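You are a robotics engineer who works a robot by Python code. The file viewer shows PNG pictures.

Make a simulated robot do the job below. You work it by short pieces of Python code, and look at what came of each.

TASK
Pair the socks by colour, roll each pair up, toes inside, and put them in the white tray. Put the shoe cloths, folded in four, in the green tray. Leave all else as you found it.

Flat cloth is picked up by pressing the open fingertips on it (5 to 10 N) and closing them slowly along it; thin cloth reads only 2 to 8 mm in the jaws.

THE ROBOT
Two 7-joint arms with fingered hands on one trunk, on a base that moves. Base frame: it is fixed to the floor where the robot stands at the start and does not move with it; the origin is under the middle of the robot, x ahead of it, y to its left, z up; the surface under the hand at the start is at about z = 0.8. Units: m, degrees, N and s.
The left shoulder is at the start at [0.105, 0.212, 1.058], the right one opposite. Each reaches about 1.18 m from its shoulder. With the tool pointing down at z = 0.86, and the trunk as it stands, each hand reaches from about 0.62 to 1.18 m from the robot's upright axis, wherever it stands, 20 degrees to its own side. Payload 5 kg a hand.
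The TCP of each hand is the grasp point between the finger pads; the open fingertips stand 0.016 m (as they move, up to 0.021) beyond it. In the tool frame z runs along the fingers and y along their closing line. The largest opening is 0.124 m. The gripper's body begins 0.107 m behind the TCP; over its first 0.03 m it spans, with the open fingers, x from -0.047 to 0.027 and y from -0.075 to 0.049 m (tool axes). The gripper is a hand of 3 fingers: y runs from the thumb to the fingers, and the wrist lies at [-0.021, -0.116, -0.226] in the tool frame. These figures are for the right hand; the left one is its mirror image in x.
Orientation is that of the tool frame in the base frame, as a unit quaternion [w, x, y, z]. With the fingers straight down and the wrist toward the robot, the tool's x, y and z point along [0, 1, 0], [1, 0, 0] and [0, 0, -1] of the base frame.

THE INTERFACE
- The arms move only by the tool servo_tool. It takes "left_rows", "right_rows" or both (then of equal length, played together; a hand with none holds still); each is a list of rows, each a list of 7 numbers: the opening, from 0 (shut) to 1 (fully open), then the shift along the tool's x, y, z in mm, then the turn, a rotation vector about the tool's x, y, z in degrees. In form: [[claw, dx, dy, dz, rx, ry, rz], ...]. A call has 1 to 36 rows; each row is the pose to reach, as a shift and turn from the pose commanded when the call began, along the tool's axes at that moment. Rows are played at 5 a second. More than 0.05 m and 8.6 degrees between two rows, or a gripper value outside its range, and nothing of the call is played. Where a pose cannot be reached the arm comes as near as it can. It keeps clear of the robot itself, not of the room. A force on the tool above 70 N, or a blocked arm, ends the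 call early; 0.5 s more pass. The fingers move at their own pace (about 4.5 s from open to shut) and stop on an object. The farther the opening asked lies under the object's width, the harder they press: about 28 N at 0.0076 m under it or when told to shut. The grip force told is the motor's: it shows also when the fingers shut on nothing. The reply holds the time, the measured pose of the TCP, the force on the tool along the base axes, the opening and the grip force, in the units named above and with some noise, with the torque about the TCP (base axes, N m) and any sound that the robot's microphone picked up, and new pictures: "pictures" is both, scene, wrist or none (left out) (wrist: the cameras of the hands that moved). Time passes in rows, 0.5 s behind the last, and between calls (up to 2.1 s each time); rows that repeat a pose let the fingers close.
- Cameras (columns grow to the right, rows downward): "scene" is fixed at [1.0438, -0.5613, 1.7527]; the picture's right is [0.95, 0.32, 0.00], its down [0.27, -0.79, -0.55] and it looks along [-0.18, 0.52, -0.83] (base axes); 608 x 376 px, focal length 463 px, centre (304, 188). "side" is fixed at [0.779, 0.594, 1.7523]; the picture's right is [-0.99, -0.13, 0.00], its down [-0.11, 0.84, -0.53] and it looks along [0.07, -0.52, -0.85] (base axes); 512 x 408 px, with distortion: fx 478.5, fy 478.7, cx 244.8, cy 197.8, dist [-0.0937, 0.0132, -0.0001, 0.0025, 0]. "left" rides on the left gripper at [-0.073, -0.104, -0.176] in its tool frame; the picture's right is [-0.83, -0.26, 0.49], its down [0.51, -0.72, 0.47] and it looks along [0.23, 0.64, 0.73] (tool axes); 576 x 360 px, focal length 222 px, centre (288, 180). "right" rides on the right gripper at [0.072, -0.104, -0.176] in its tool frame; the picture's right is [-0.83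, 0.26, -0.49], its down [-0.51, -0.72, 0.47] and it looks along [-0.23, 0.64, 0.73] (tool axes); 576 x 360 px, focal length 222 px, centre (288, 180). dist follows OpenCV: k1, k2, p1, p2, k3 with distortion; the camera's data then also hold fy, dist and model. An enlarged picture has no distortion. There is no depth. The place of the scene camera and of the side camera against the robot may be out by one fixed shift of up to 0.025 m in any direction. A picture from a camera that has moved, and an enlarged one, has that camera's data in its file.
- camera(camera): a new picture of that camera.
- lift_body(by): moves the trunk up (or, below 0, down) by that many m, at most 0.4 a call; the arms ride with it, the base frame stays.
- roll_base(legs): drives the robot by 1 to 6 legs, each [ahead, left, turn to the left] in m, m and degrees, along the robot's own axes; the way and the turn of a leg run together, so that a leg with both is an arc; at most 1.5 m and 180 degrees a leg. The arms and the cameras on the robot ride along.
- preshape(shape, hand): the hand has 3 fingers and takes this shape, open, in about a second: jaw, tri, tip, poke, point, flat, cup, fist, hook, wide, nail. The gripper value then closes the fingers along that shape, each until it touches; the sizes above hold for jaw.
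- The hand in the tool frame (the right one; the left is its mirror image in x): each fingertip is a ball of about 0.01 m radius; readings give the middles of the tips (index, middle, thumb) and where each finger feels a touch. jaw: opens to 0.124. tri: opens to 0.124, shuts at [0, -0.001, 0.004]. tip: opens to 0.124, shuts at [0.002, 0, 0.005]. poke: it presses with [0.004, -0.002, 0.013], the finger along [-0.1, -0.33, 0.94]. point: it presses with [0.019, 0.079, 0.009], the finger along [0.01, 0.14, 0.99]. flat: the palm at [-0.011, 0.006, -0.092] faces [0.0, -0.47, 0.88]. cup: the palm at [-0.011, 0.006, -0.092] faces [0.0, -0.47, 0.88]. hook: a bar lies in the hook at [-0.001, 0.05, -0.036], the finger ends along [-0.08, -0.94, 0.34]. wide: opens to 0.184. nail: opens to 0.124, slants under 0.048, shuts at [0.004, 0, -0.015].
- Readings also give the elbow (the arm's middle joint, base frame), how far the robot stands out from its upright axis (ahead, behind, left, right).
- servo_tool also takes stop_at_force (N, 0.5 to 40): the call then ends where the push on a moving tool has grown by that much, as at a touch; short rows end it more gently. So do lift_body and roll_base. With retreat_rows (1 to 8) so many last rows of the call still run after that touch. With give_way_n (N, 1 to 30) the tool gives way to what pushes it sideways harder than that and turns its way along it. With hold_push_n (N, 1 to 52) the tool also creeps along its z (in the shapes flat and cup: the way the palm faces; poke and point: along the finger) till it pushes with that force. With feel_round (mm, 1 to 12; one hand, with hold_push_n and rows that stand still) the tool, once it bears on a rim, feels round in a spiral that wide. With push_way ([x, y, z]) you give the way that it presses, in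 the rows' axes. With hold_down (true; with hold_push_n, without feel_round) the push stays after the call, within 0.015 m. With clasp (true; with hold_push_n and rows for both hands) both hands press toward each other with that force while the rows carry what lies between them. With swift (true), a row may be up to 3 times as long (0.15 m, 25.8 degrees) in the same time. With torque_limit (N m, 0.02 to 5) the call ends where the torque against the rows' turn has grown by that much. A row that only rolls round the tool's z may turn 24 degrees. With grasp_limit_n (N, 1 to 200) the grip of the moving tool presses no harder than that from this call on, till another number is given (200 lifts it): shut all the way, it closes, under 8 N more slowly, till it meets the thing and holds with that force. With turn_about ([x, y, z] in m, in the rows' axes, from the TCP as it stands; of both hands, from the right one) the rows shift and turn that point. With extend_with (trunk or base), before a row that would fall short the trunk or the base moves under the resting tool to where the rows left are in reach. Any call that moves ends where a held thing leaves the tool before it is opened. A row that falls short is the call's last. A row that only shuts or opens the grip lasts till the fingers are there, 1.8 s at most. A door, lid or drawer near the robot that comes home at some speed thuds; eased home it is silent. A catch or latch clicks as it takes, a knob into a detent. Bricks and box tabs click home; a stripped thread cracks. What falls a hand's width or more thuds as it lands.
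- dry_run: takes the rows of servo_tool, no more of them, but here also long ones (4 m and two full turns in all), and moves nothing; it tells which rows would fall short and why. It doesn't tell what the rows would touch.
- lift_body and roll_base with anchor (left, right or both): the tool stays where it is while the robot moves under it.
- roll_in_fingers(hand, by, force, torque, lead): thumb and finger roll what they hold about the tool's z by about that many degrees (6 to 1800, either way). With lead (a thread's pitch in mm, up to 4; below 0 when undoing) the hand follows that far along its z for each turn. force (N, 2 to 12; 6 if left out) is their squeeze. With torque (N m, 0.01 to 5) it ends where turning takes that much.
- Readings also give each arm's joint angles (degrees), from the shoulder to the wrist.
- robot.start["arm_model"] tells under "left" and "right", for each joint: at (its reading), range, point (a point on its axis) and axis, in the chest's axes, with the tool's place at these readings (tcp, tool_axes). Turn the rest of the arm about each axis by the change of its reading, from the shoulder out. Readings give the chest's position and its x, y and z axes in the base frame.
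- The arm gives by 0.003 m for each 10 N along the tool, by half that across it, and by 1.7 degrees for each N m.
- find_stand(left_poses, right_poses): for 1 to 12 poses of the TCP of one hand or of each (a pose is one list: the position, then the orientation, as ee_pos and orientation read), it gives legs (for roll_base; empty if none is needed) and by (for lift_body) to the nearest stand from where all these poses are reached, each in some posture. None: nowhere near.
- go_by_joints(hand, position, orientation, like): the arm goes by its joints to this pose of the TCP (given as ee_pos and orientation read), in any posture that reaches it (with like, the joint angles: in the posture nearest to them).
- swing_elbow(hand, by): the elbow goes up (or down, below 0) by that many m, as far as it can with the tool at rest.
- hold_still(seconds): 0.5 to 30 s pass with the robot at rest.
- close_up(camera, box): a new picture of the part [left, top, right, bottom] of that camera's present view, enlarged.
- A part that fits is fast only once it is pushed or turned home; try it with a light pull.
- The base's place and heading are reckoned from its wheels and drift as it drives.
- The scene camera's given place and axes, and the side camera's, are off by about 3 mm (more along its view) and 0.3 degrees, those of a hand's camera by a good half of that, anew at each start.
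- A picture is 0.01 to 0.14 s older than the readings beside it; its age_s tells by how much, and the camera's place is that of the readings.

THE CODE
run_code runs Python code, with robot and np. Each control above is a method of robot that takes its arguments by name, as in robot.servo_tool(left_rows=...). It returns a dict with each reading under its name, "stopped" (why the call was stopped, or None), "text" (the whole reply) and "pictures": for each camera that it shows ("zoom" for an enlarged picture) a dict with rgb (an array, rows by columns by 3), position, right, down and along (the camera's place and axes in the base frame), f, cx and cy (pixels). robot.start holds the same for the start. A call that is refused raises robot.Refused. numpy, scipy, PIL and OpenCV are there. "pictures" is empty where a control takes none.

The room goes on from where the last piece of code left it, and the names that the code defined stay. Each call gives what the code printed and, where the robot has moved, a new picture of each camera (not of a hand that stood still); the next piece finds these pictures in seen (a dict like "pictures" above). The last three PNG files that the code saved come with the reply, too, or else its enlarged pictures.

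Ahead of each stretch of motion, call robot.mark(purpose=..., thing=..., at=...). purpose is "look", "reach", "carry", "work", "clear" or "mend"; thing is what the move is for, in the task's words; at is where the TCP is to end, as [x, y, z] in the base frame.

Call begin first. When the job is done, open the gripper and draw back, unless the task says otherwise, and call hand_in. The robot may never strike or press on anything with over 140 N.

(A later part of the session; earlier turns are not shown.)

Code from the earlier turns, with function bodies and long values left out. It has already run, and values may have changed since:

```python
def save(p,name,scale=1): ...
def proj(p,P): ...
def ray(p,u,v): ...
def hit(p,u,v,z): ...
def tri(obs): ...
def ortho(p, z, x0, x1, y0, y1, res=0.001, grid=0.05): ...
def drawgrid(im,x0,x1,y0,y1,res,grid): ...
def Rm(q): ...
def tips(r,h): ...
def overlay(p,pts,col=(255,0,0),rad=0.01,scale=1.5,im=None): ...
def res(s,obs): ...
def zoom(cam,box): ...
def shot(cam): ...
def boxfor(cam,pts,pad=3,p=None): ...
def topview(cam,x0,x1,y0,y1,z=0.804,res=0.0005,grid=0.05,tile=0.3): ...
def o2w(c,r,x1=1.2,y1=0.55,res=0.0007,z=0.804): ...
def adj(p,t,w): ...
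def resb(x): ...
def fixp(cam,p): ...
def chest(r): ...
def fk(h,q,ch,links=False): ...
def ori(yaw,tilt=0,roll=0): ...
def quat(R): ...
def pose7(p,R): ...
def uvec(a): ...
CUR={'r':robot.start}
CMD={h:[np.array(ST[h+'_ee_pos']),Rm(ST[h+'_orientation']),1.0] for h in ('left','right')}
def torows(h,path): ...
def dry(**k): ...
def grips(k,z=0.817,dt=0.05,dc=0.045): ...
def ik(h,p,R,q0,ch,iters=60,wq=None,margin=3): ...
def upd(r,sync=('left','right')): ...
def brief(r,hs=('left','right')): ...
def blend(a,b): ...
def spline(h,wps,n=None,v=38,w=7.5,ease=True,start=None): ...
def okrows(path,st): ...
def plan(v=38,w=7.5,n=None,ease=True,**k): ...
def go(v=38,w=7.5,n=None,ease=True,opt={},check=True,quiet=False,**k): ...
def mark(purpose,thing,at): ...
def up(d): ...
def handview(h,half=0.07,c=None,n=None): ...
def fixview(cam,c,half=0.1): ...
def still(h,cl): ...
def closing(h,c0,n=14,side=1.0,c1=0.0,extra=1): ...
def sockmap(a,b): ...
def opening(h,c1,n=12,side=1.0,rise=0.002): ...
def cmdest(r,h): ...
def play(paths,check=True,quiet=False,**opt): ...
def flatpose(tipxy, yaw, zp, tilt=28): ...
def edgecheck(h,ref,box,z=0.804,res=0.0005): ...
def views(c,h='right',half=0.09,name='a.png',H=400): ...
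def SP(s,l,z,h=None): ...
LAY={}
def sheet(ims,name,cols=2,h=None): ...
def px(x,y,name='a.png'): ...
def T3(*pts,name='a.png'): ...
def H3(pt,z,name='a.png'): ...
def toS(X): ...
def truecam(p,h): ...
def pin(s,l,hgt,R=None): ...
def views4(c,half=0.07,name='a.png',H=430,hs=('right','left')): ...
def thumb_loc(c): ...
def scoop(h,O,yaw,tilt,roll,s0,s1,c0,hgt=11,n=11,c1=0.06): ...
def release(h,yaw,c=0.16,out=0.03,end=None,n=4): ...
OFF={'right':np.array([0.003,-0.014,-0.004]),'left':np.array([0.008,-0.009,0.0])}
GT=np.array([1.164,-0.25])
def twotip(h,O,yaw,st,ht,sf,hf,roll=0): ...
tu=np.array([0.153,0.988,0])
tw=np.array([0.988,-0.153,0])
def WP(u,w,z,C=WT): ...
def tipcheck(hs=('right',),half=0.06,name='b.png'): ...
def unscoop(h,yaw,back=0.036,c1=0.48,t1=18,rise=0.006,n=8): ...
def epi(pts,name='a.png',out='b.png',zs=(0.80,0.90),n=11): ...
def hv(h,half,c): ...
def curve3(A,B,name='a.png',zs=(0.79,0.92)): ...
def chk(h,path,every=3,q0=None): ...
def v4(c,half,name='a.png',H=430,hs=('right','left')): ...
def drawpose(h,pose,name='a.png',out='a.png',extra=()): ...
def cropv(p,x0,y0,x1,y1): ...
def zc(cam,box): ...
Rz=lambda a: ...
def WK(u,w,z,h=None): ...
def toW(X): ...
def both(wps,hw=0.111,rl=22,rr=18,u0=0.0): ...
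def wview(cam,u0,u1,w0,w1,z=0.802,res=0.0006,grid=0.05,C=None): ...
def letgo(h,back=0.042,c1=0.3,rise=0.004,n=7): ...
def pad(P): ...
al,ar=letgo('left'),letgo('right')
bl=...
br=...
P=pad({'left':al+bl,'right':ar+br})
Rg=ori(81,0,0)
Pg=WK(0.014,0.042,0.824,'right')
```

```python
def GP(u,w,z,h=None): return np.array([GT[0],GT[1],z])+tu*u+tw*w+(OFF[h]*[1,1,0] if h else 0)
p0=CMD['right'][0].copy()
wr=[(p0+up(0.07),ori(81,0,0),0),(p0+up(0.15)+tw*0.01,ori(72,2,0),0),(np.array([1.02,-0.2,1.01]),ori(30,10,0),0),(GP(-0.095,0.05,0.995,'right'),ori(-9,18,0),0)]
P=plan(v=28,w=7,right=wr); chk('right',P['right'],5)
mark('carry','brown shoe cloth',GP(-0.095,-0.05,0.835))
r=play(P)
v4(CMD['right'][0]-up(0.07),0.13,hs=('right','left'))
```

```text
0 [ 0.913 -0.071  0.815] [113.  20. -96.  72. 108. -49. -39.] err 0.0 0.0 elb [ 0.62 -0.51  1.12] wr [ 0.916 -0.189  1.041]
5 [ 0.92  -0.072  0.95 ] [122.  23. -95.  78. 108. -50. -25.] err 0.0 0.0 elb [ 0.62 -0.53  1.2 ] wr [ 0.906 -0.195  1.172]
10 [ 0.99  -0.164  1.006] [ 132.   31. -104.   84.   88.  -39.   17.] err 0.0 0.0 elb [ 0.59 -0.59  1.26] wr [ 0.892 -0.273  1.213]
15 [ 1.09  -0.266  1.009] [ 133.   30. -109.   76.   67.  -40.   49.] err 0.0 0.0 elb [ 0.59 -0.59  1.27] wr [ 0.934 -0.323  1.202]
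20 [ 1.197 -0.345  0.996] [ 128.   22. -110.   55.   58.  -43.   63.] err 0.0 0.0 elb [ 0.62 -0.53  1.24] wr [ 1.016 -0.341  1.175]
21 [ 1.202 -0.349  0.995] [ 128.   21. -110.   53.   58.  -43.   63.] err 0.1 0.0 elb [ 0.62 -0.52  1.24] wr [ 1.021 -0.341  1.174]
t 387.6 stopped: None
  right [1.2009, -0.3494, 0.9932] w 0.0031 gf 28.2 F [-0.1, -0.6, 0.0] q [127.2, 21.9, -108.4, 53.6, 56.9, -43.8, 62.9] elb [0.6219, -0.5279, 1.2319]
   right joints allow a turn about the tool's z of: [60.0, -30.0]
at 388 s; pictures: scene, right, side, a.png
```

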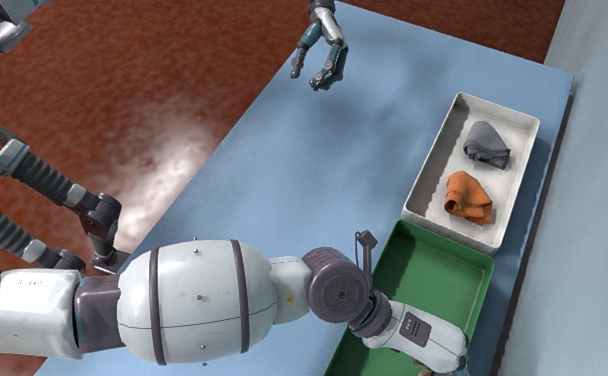

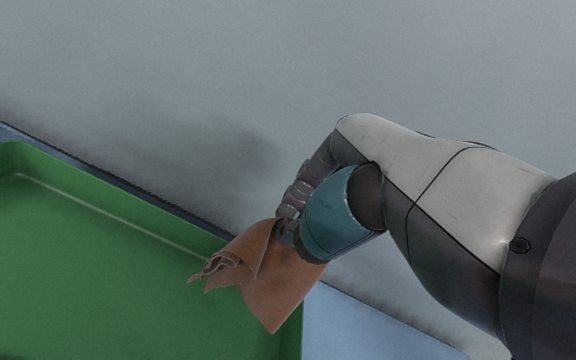

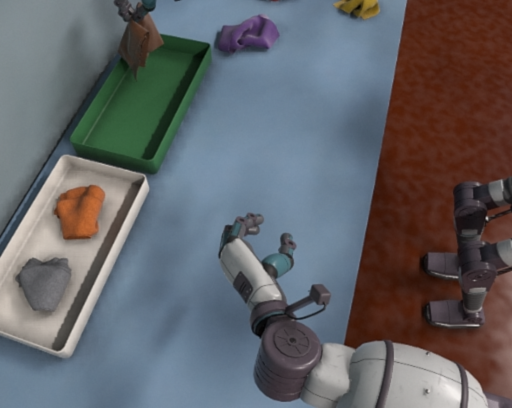

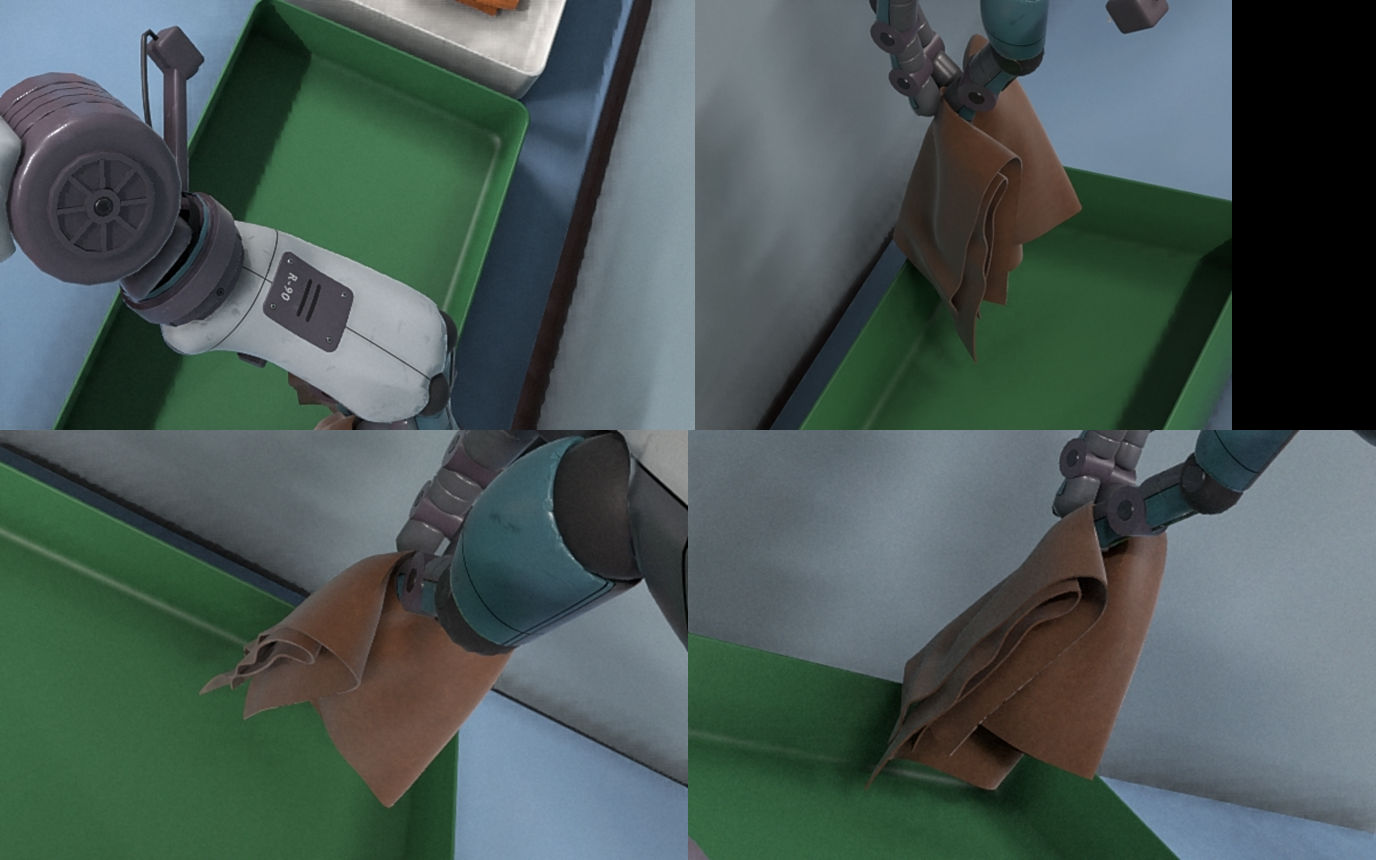

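```python
def toG(X): d=np.array(X)-np.array([GT[0],GT[1],0.8]); return np.round([d@tu*1000,d@tw*1000,d[2]*1000],1)
print('TCP',toG(CMD['right'][0]-OFF['right']))
for nm,pts in dict(nearfold=[(1081,210),(389,806),(1094,777)],open1=[(975,361),(200,694),(868,788)],open2=[(1007,305),(246,718),(951,755)],ridgeL=[(1020,160),(360,683),(1106,590)],ridgeR=[(976,35),(1165,540)],mid=[(1022,243),(316,703),(982,725)],far1=[(895,235),(905,662)],far2=[(1022,262),(995,789)]).items():
    X,e=T3(*pts); print(nm,toG(X),e)
sheet([zc('side',[110,10,175,85]),hv('left',0.1,CMD['right'][0]-up(0.07))],'b.png',h=520)
```

```text
TCP [-96.   49.2 196.2]
nearfold [-153.2   10.8   76.2] [0.0034 0.0021 0.0046]
open1 [-46.5  51.4  24.8] [0.0038 0.0005 0.0039]
open2 [-69.2  31.4  61.4] [0.0035 0.0019 0.0049]
ridgeL [-81.2   5.6 173.7] [0.0026 0.0056 0.0078]
ridgeR [-155.2   61.7  194.4] [0.0026 0.0026]
mid [-98.6  40.   79.6] [0.0138 0.0031 0.0133]
far1 [-95.  122.2  69.4] [0.0063 0.0063]
far2 [-128.4   48.1   40.2] [0.0029 0.0029]
at 390 s; pictures: b.png
```

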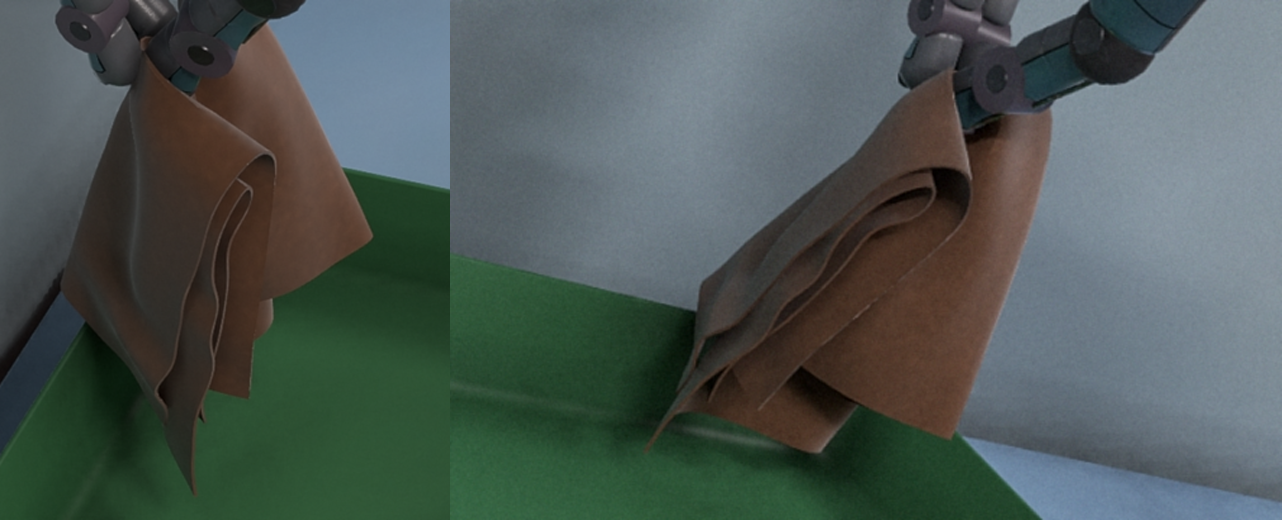

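```python
c=GP(-0.065,0.035,0.89)
sheet([hv('left',0.06,c-up(0.02)),hv('right',0.07,c),zc('side',[120,35,160,82])],'a.png',h=440)
print([l[1:] for l in LAY['a.png']])
```

```text
[(0, 0, 1.2222222222222223, 704, 440), (704, 0, 1.2222222222222223, 704, 440), (0, 440, 1.0731707317073171, 373, 440)]
at 390 s; pictures: a.png
```

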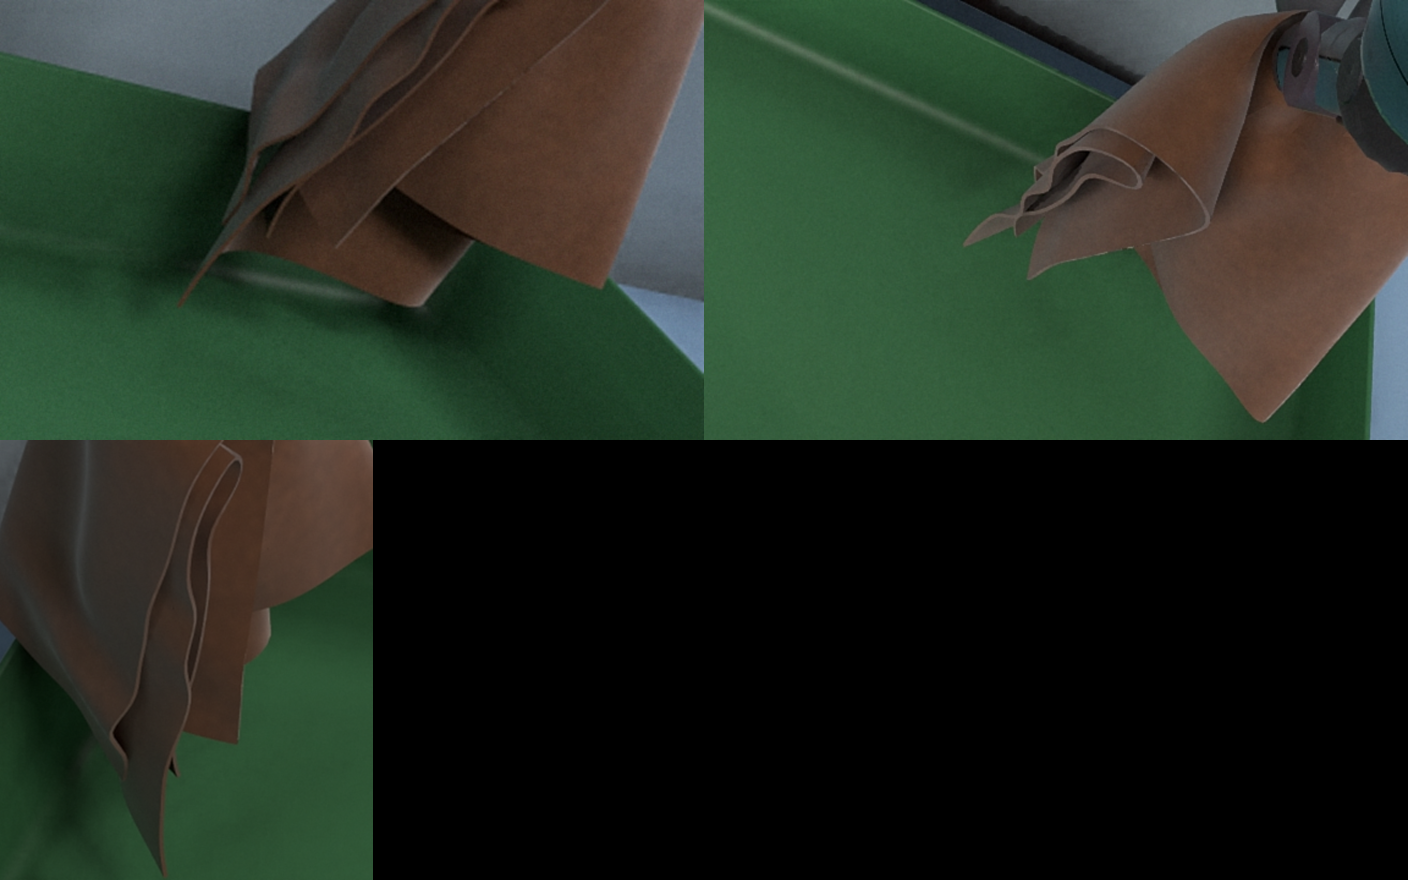

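```python
r=CUR['r']; ch=chest(r)
qs={'right':np.array([100,35,-65,100,50,-60,40.]),'left':np.array([85,45,-50,105,35,-75,35.])}
def tst(dx,dy=0,sh=0.0):
    ch2=(ch[0]+np.array([dx,dy,0]),ch[1]); s=tw*sh
    L=[('right','trayR',GP(-0.01,0,0.835),ori(81,-15)),('right','trayR0',GP(-0.17,0,0.97),ori(81,0)),('right','trayL',GP(0.17,0,0.835),ori(81,-15)),('right','trayL t0',GP(0.17,0,0.835),ori(81,0)),
       ('right','rel',WK(-0.11,-0.04,0.828)+s,ori(-9,40,18)),('left','rel',WK(0.11,-0.04,0.828)+s,ori(-9,40,-10)),
       ('right','spread',WK(-0.11,-0.02,1.12)+s,ori(-9,12,18)),('left','spread',WK(0.11,-0.02,1.12)+s,ori(-9,12,-10)),
       ('right','hang',WK(0,0,1.22)+s,ori(30,15,0)),('left','air',WK(0.05,0,1.01)+s,ori(-20,0,-90))]
    for h,nm,p,R in L:
        q,ep,ea,K=ik(h,p,R,qs[h],ch2,iters=150); print('  ',h,nm,q.round(),round(ep*1000,1),round(ea,1),'d',np.linalg.norm(K[5]-K[1]).round(3))
for dx in (0.12,0.15): print(dx); tst(dx,0,0.03)
```

```text
0.12
   right trayR [109.  13. -74.  37.  91. -78. -61.] 0.1 0.0 d 0.896
   right trayR0 [110.  32. -63.  49. 103. -85. -66.] 0.2 0.0 d 0.867
   right trayL [113. -13. -74.   5.  92. -72. -68.] 18.0 2.9 d 0.922
   right trayL t0 [110.  -7. -66.   9.  99. -69. -74.] 3.8 1.4 d 0.923
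   right rel [ 59.  40. -68. 132. -33. -74.  89.] 0.0 0.0 d 0.445
   left rel [ 36.  58. -32. 129. -14. -35.  74.] 0.0 0.0 d 0.464
   right spread [ 105.   38.  -56.  133.   44. -101.   88.] 0.0 0.0 d 0.435
   left spread [ 89.  55. -33. 127.  60. -85.  48.] 0.0 0.0 d 0.478
   right hang [119.  28. -59. 115.  59. -86.  51.] 0.0 0.0 d 0.553
   left air [ 54.  40. -17. 101. 122. -54.  24.] 0.0 0.0 d 0.642
0.15
   right trayR [107.  18. -74.  49.  91. -77. -54.] 0.1 0.0 d 0.867
   right trayR0 [108.  36. -63.  59. 104. -83. -62.] 0.0 0.0 d 0.838
   right trayL [112. -11. -73.   9.  90. -75. -65.] 0.5 0.2 d 0.923
   right trayL t0 [106.   3. -69.  33.  97. -68. -60.] 0.2 0.1 d 0.903
   right rel [ 57.  41. -69. 134. -36. -77.  89.] 0.2 0.0 d 0.423
   left rel [ 32.  60. -31. 132. -18. -36.  78.] 0.0 0.0 d 0.441
   right spread [ 105.   38.  -55.  137.   45. -104.   90.] 0.0 0.0 d 0.408
   left spread [ 87.  57. -32. 131.  61. -85.  51.] 0.0 0.0 d 0.449
   right hang [119.  28. -59. 119.  60. -88.  54.] 0.1 0.0 d 0.527
   left air [ 50.  43. -16. 106. 123. -52.  25.] 0.0 0.0 d 0.614
at 390 s; pictures: none, as the robot has not moved
```

```python
mark('carry','brown shoe cloth',CMD['right'][0])
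r=upd(robot.roll_base(legs=[[0.135,0.04,0]],anchor='right')); brief(r); print(r['robot x, y, heading'])
tipcheck(('left','right'),half=0.06)
```

```text
t 393.1 stopped: None
  left [0.9289, 0.2383, 1.0007] w 0.0378 gf 0.1 F [-0.3, -1.5, -0.7] q [77.2, 71.2, -46.6, 87.5, 142.8, -58.9, -9.2] elb [0.4429, 0.525, 1.0849]
  right [1.1943, -0.3502, 0.9934] w 0.0031 gf 27.7 F [0.1, -0.3, -0.1] q [132.7, 39.6, -110.7, 86.9, 44.9, -53.4, 78.4] elb [0.681, -0.622, 1.2591]
[0.2146, -0.1296, -0.1]
at 394 s; pictures: scene, right, left, side, b.png
```

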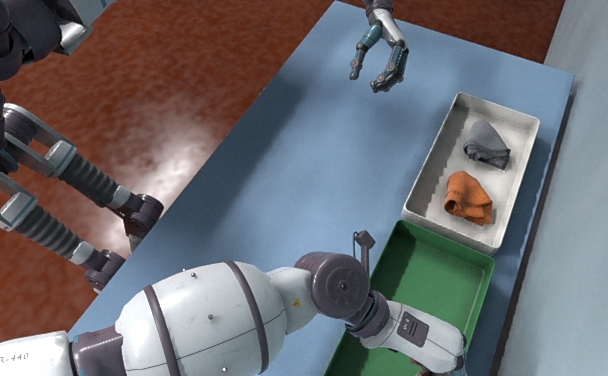

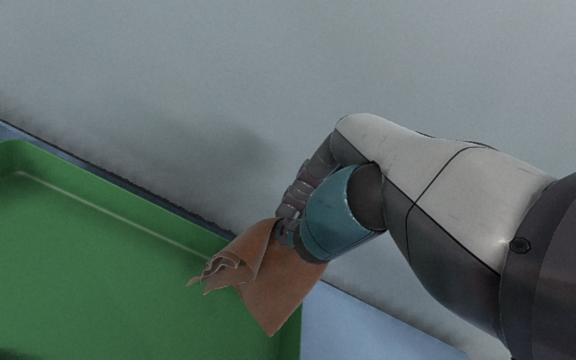

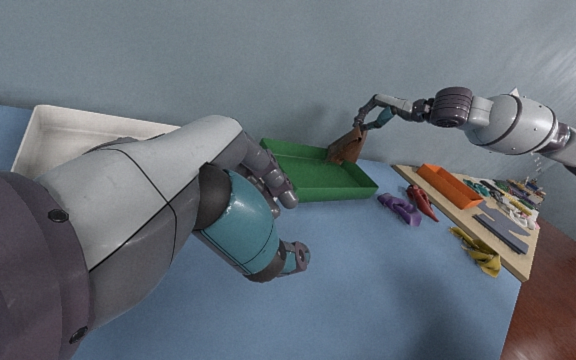

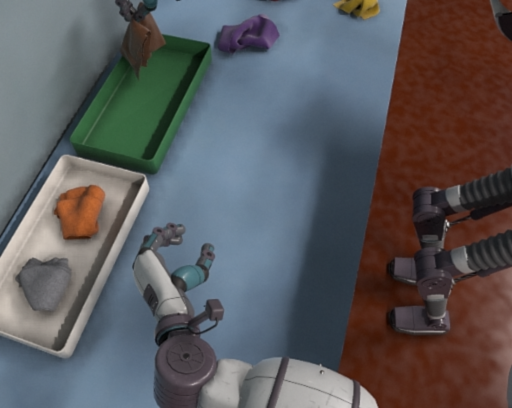

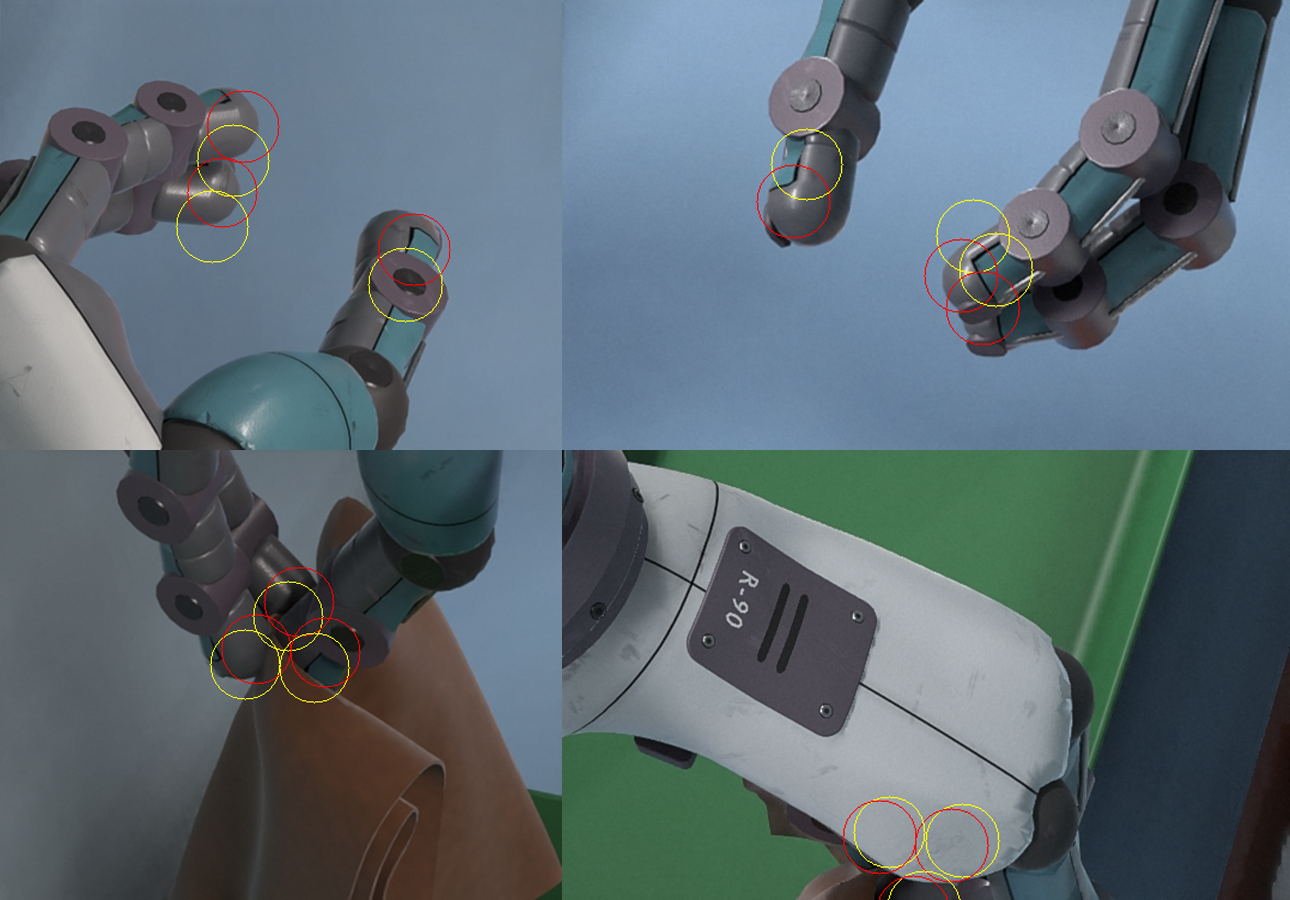

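```python
OFF['left']=np.array([-0.004,0.013,0.003]); OFF['right']=np.array([-0.002,0.003,-0.003])
wr=[(GP(-0.10,0.012,1.0,'right'),ori(30,5,0),0),(GP(-0.14,0.0,0.995,'right'),ori(81,-15,0),0)]
P=plan(v=28,w=7,right=wr); chk('right',P['right'],5)
r=play(P)
v4(CMD['right'][0]-up(0.08),0.12,hs=('right','left'))
```

```text
0 [ 1.193 -0.35   0.994] [ 133.   40. -111.   87.   46.  -52.   77.] err 0.1 0.1 elb [ 0.68 -0.62  1.26] wr [ 1.013 -0.346  1.174]
5 [ 1.163 -0.348  1.   ] [ 135.   43. -111.   81.   88.  -38.   20.] err 0.0 0.0 elb [ 0.66 -0.64  1.27] wr [ 1.038 -0.421  1.209]
10 [ 1.146 -0.359  0.999] [ 129.   38. -101.   65.  114.  -60.  -35.] err 0.0 0.0 elb [ 0.69 -0.61  1.24] wr [ 1.103 -0.445  1.235]
15 [ 1.141 -0.385  0.995] [128.  30. -99.  50. 118. -80. -64.] err 0.1 0.0 elb [ 0.72 -0.55  1.24] wr [ 1.153 -0.441  1.243]
t 397.8 stopped: None
  right [1.1412, -0.3849, 0.9944] w 0.0031 gf 28.3 F [0.0, -0.8, -0.6] q [127.4, 30.2, -98.2, 49.7, 117.3, -80.1, -63.7] elb [0.7261, -0.553, 1.2359]
   right joints allow a turn about the tool's z of: [210.0, -30.0]
at 399 s; pictures: scene, right, side, a.png
```

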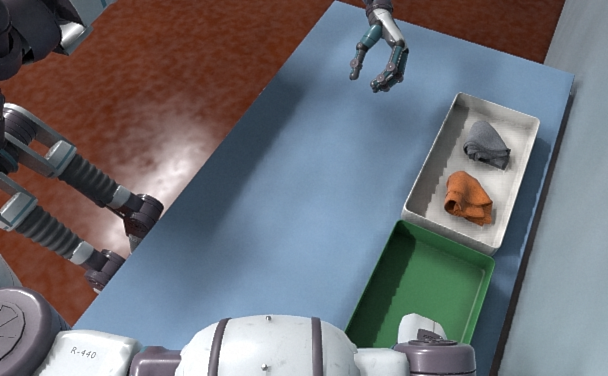

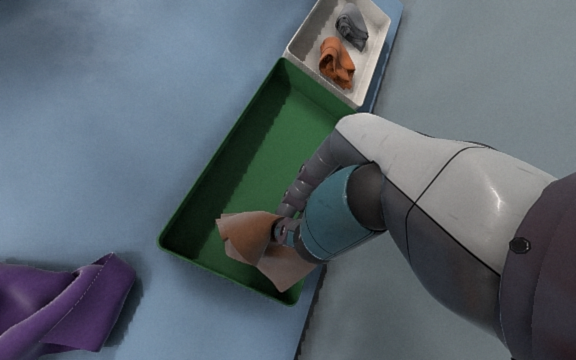

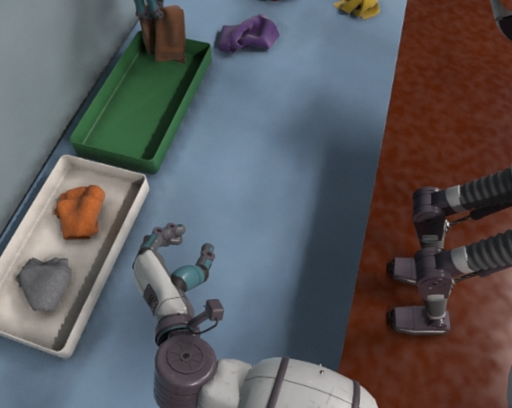

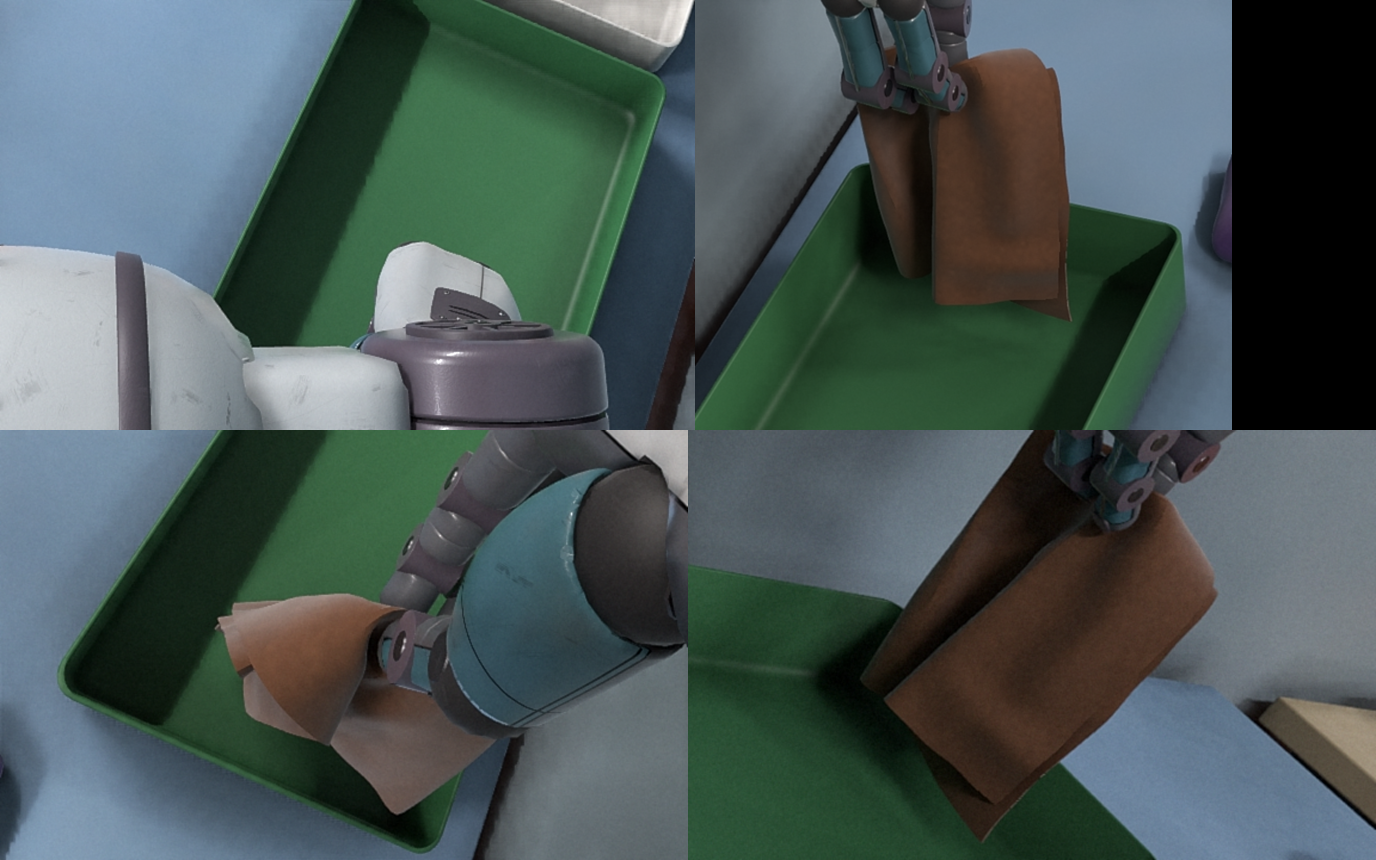

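```python
wr=[(GP(-0.137,0,0.965,'right'),ori(81,-15),0),(GP(-0.09,0,0.925,'right'),ori(81,-17),0),(GP(-0.03,0,0.888,'right'),ori(81,-21),0),(GP(0.012,0,0.853,'right'),ori(81,-25),0),(GP(0.02,0,0.836,'right'),ori(81,-27),0)]
P=plan(v=18,right=wr); chk('right',P['right'],4)
mark('carry','brown shoe cloth',wr[-1][0])
r=play(P)
v4(GP(-0.06,0,0.82),0.13,hs=('right','left'))
```

```text
0 [ 1.141 -0.385  0.991] [127.  30. -98.  50. 117. -80. -63.] err 0.0 0.0 elb [ 0.73 -0.55  1.23] wr [ 1.154 -0.441  1.238]
4 [ 1.144 -0.36   0.94 ] [124.  28. -99.  50. 116. -76. -62.] err 0.2 0.0 elb [ 0.73 -0.54  1.21] wr [ 1.158 -0.411  1.189]
8 [ 1.154 -0.299  0.902] [ 123.   21. -101.   47.  114.  -74.  -60.] err 0.0 0.0 elb [ 0.75 -0.49  1.2 ] wr [ 1.17  -0.336  1.153]
12 [ 1.163 -0.242  0.862] [ 120.   13. -104.   39.  112.  -74.  -58.] err 0.0 0.0 elb [ 0.77 -0.41  1.18] wr [ 1.182 -0.259  1.115]
15 [ 1.165 -0.227  0.836] [ 118.    9. -105.   34.  110.  -74.  -59.] err 0.1 0.0 elb [ 0.77 -0.38  1.16] wr [ 1.186 -0.231  1.089]
t 402.4 stopped: None
  right [1.1649, -0.2272, 0.8364] w 0.0031 gf 28.1 F [0.1, -0.6, 0.0] q [118.2, 8.5, -104.9, 33.5, 110.4, -74.2, -58.8] elb [0.7739, -0.379, 1.162]
   right joints allow a turn about the tool's z of: [160.0, -10.0]
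at 402 s; pictures: scene, right, side, a.png
```

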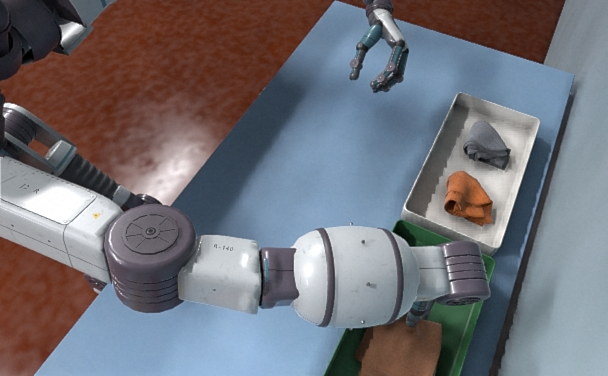

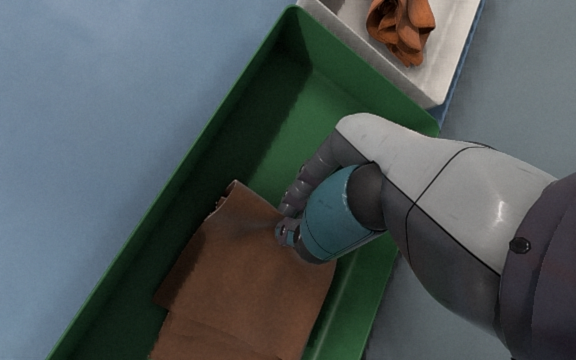

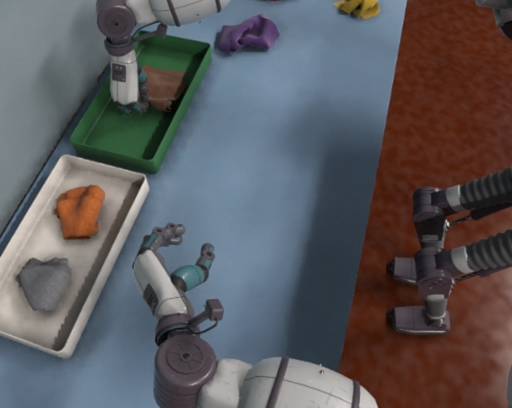

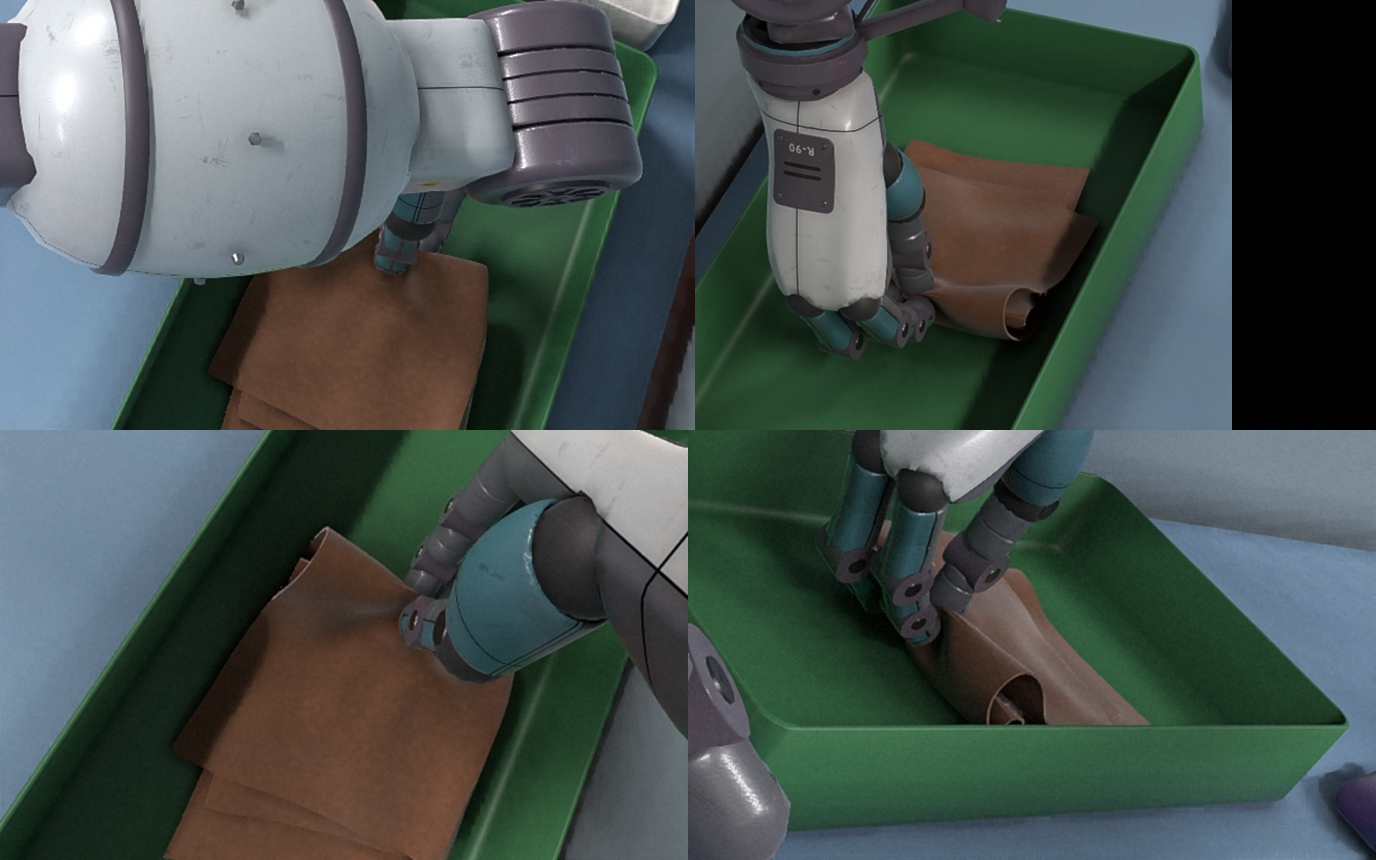

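```python
save(np.hstack([wview(c,-0.21,0.08,-0.12,0.12,z=0.812,res=0.0005,C=GT) for c in ('side','right')]),'b.png')
print(toG(CMD['right'][0]-OFF['right']))
```

```text
[20.  -0.2 39.4]
at 402 s; pictures: b.png
```

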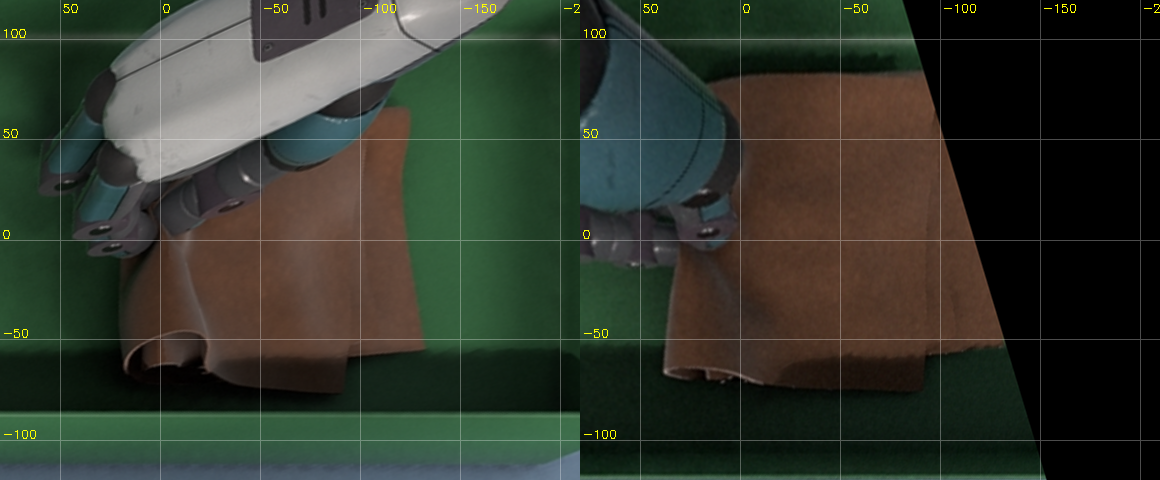

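```python
W0=np.array([0.896,-0.087])
wr=[(GP(-0.01,0,0.90,'right'),ori(81,-20),0),(GP(-0.04,-0.02,1.02,'right'),ori(70,-5),0),(np.array([1.0,-0.2,1.10]),ori(30,5),0),(WK(-0.03,0.02,1.16,'right'),ori(-9,0,0),0)]
wl=[(WK(0.15,0.01,1.02,'left'),ori(-12,0,-88),0.3)]
P=plan(v=30,w=7.5,right=wr,left=wl); chk('right',P['right'],5); chk('left',P['left'],8)
mark('mend','brown shoe cloth',wr[-1][0])
r=play(P)
v4(WK(0.0,0.01,1.06),0.12,hs=('right','left'))
```

```text
0 [ 1.165 -0.23   0.842] [ 119.    9. -105.   34.  111.  -74.  -59.] err 0.0 0.0 elb [ 0.77 -0.38  1.17] wr [ 1.185 -0.237  1.095]
5 [ 1.149 -0.277  0.976] [126.  26. -98.  54. 117. -71. -51.] err 0.0 0.0 elb [ 0.74 -0.52  1.23] wr [ 1.15 -0.35  1.22]
10 [ 1.066 -0.246  1.07 ] [ 138.   42. -103.   88.  104.  -51.   -3.] err 0.0 0.0 elb [ 0.66 -0.63  1.3 ] wr [ 0.999 -0.345  1.294]
15 [ 0.954 -0.162  1.128] [ 154.   37. -111.  112.   78.  -62.   69.] err 0.0 0.0 elb [ 0.64 -0.6   1.4 ] wr [ 0.835 -0.21   1.348]
19 [ 0.909 -0.117  1.157] [ 159.   28. -110.  112.   83.  -77.   92.] err 0.1 0.0 elb [ 0.65 -0.53  1.45] wr [ 0.791 -0.12   1.382]
0 [0.929 0.236 1.001] [ 77.  71. -47.  88. 143. -59.  -9.] err 0.0 0.0 elb [0.44 0.52 1.09] wr [0.883 0.472 1.084]
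8 [0.927 0.165 1.011] [ 73.  69. -46.  94. 150. -50.  -4.] err 0.1 0.0 elb [0.45 0.52 1.07] wr [0.875 0.411 1.051]
16 [0.925 0.089 1.021] [ 69.  66. -45. 100. 156. -39.  -0.] err 0.1 0.0 elb [0.45 0.51 1.03] wr [0.862 0.336 1.017]
19 [0.925 0.073 1.023] [ 68.  65. -45. 102. 157. -36.   0.] err 0.0 0.0 elb [0.46 0.5  1.03] wr [0.859 0.318 1.009]
t 406.8 stopped: None
  right [0.9083, -0.1177, 1.1577] w 0.0031 gf 28.3 F [0.1, -0.7, -0.1] q [152.6, 29.4, -102.5, 112.1, 79.9, -82.9, 91.5] elb [0.669, -0.5469, 1.4149]
  left [0.9249, 0.0726, 1.0234] w 0.0378 gf 0.0 F [0.1, -1.9, -1.9] q [57.8, 57.7, -28.6, 101.6, 140.9, -41.0, 12.9] elb [0.448, 0.476, 0.965]
   left joints allow a turn about the tool's z of: [130.0, -160.0] | right joints allow a turn about the tool's z of: [120.0, -230.0]
at 408 s; pictures: scene, right, left, side, a.png
```

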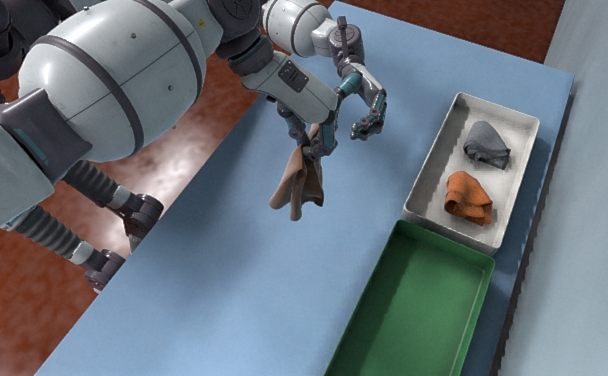

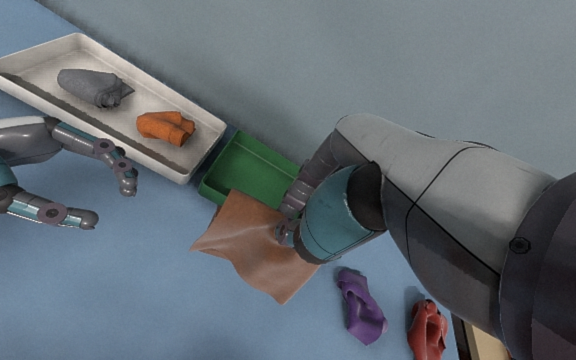

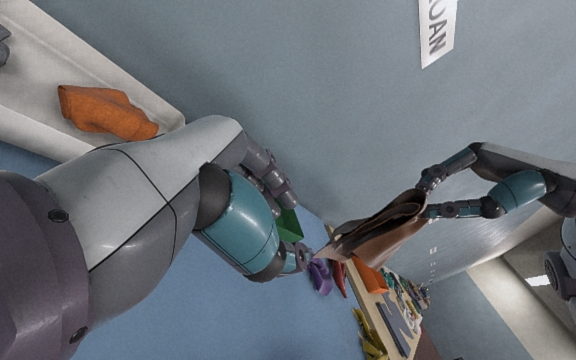

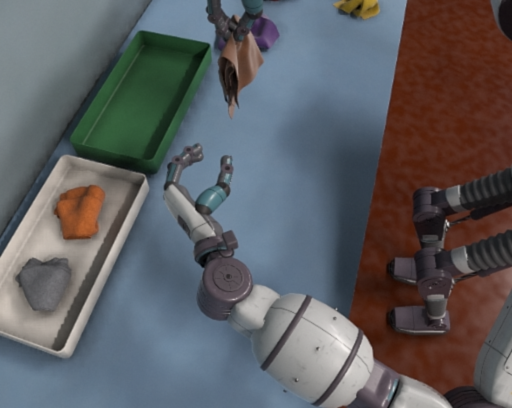

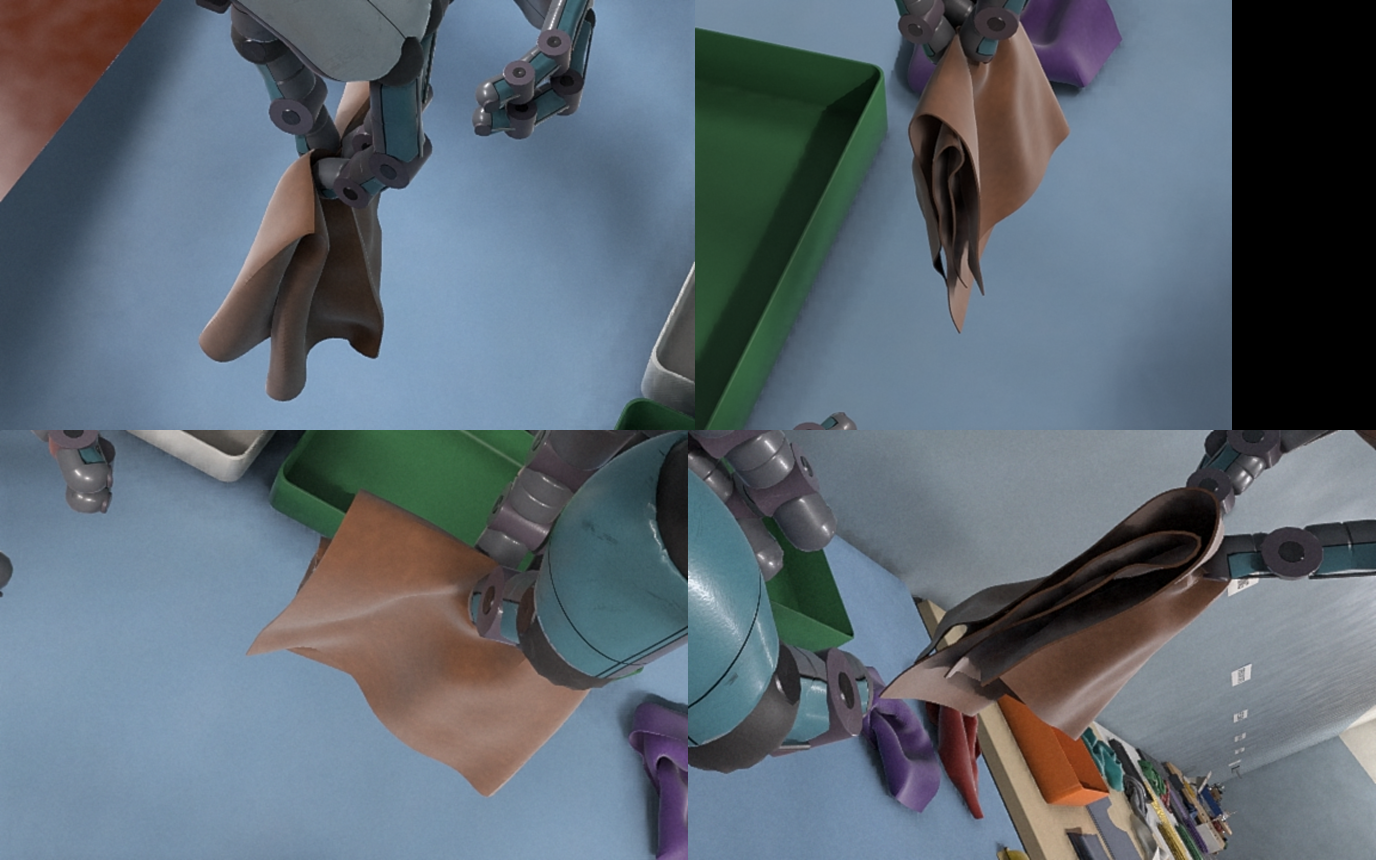

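```python
c=WK(0.02,0.0,1.0)
sheet([fixview('side',c,0.045),hv('left',0.045,c),hv('right',0.06,c)],'a.png',h=440)
print([l[1:] for l in LAY['a.png']])
```

```text
[(0, 0, 1.0731707317073171, 549, 440), (549, 0, 1.2222222222222223, 704, 440), (0, 440, 1.2222222222222223, 704, 440)]
at 408 s; pictures: a.png
```

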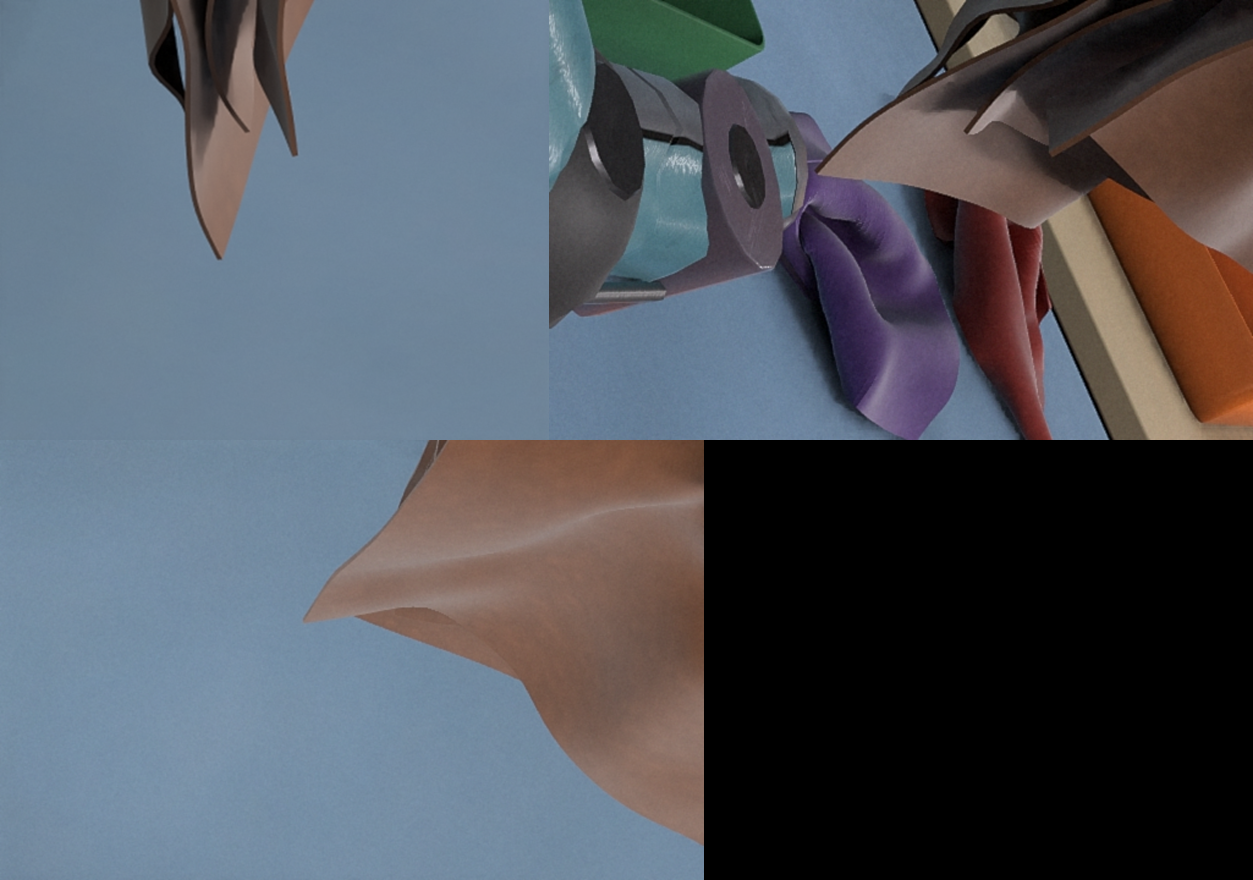

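```python
for nm,pts in dict(L2=[(219,260),(817,174)],L3=[(248,131),(968,133)],L4=[(296,155),(1051,155),(304,622)],L1=[(184,105),(897,97)]).items():
    X,e=T3(*pts); print(nm,toW(X),e)
E=curve3([(200,220),(190,170),(186,110),(186,50)],[(817,174),(850,135),(890,105),(940,78),(1000,55),(1060,20)],zs=(0.95,1.1)); print([toW(x) for x in E])
E=curve3([(232,225),(248,170),(266,115),(285,65)],[(817,174),(870,178),(920,187),(970,203),(1030,227)],zs=(0.95,1.1)); print([toW(x) for x in E])
print(toW(CMD['left'][0]-OFF['left']))
```

```text
L2 [ 23.4  13.5 187.1] [0.0019 0.0019]
L3 [ 14.1   9.4 218.7] [0.002 0.002]
L4 [ 35.7  -7.1 238.1] [0.0028 0.0017 0.0014]
L1 [ -3.1  29.3 202.4] [0.0018 0.0018]
(200, 220) [([0.918, -0.081, 0.982], 0.6)]
(190, 170) [([0.922, -0.093, 0.984], 0.2)]
(186, 110) [([0.926, -0.115, 0.978], 0.7)]
(186, 50) [([0.931, -0.141, 0.969], 0.8), ([0.93, -0.141, 0.97], 0.3)]
[array([  9.5,  20.3, 182.5]), array([ -2.3,  26.3, 184. ]), array([-23.4,  34.1, 178.5]), array([-48.5,  42.5, 169.5])]
(232, 225) [([0.908, -0.065, 0.999], 0.4)]
(248, 170) [([0.907, -0.081, 0.999], 0.4)]
(266, 115) [([0.905, -0.097, 1.0], 0.8)]
(285, 65) [([0.903, -0.112, 0.999], 0.7)]
[array([ 23.1,   8.4, 199.5]), array([  7.4,   9.8, 199.5]), array([ -8.2,  10.6, 200. ]), array([-23.6,  11.1, 199.5])]
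[150.4  10.  220.7]
at 408 s; pictures: none, as the robot has not moved
```

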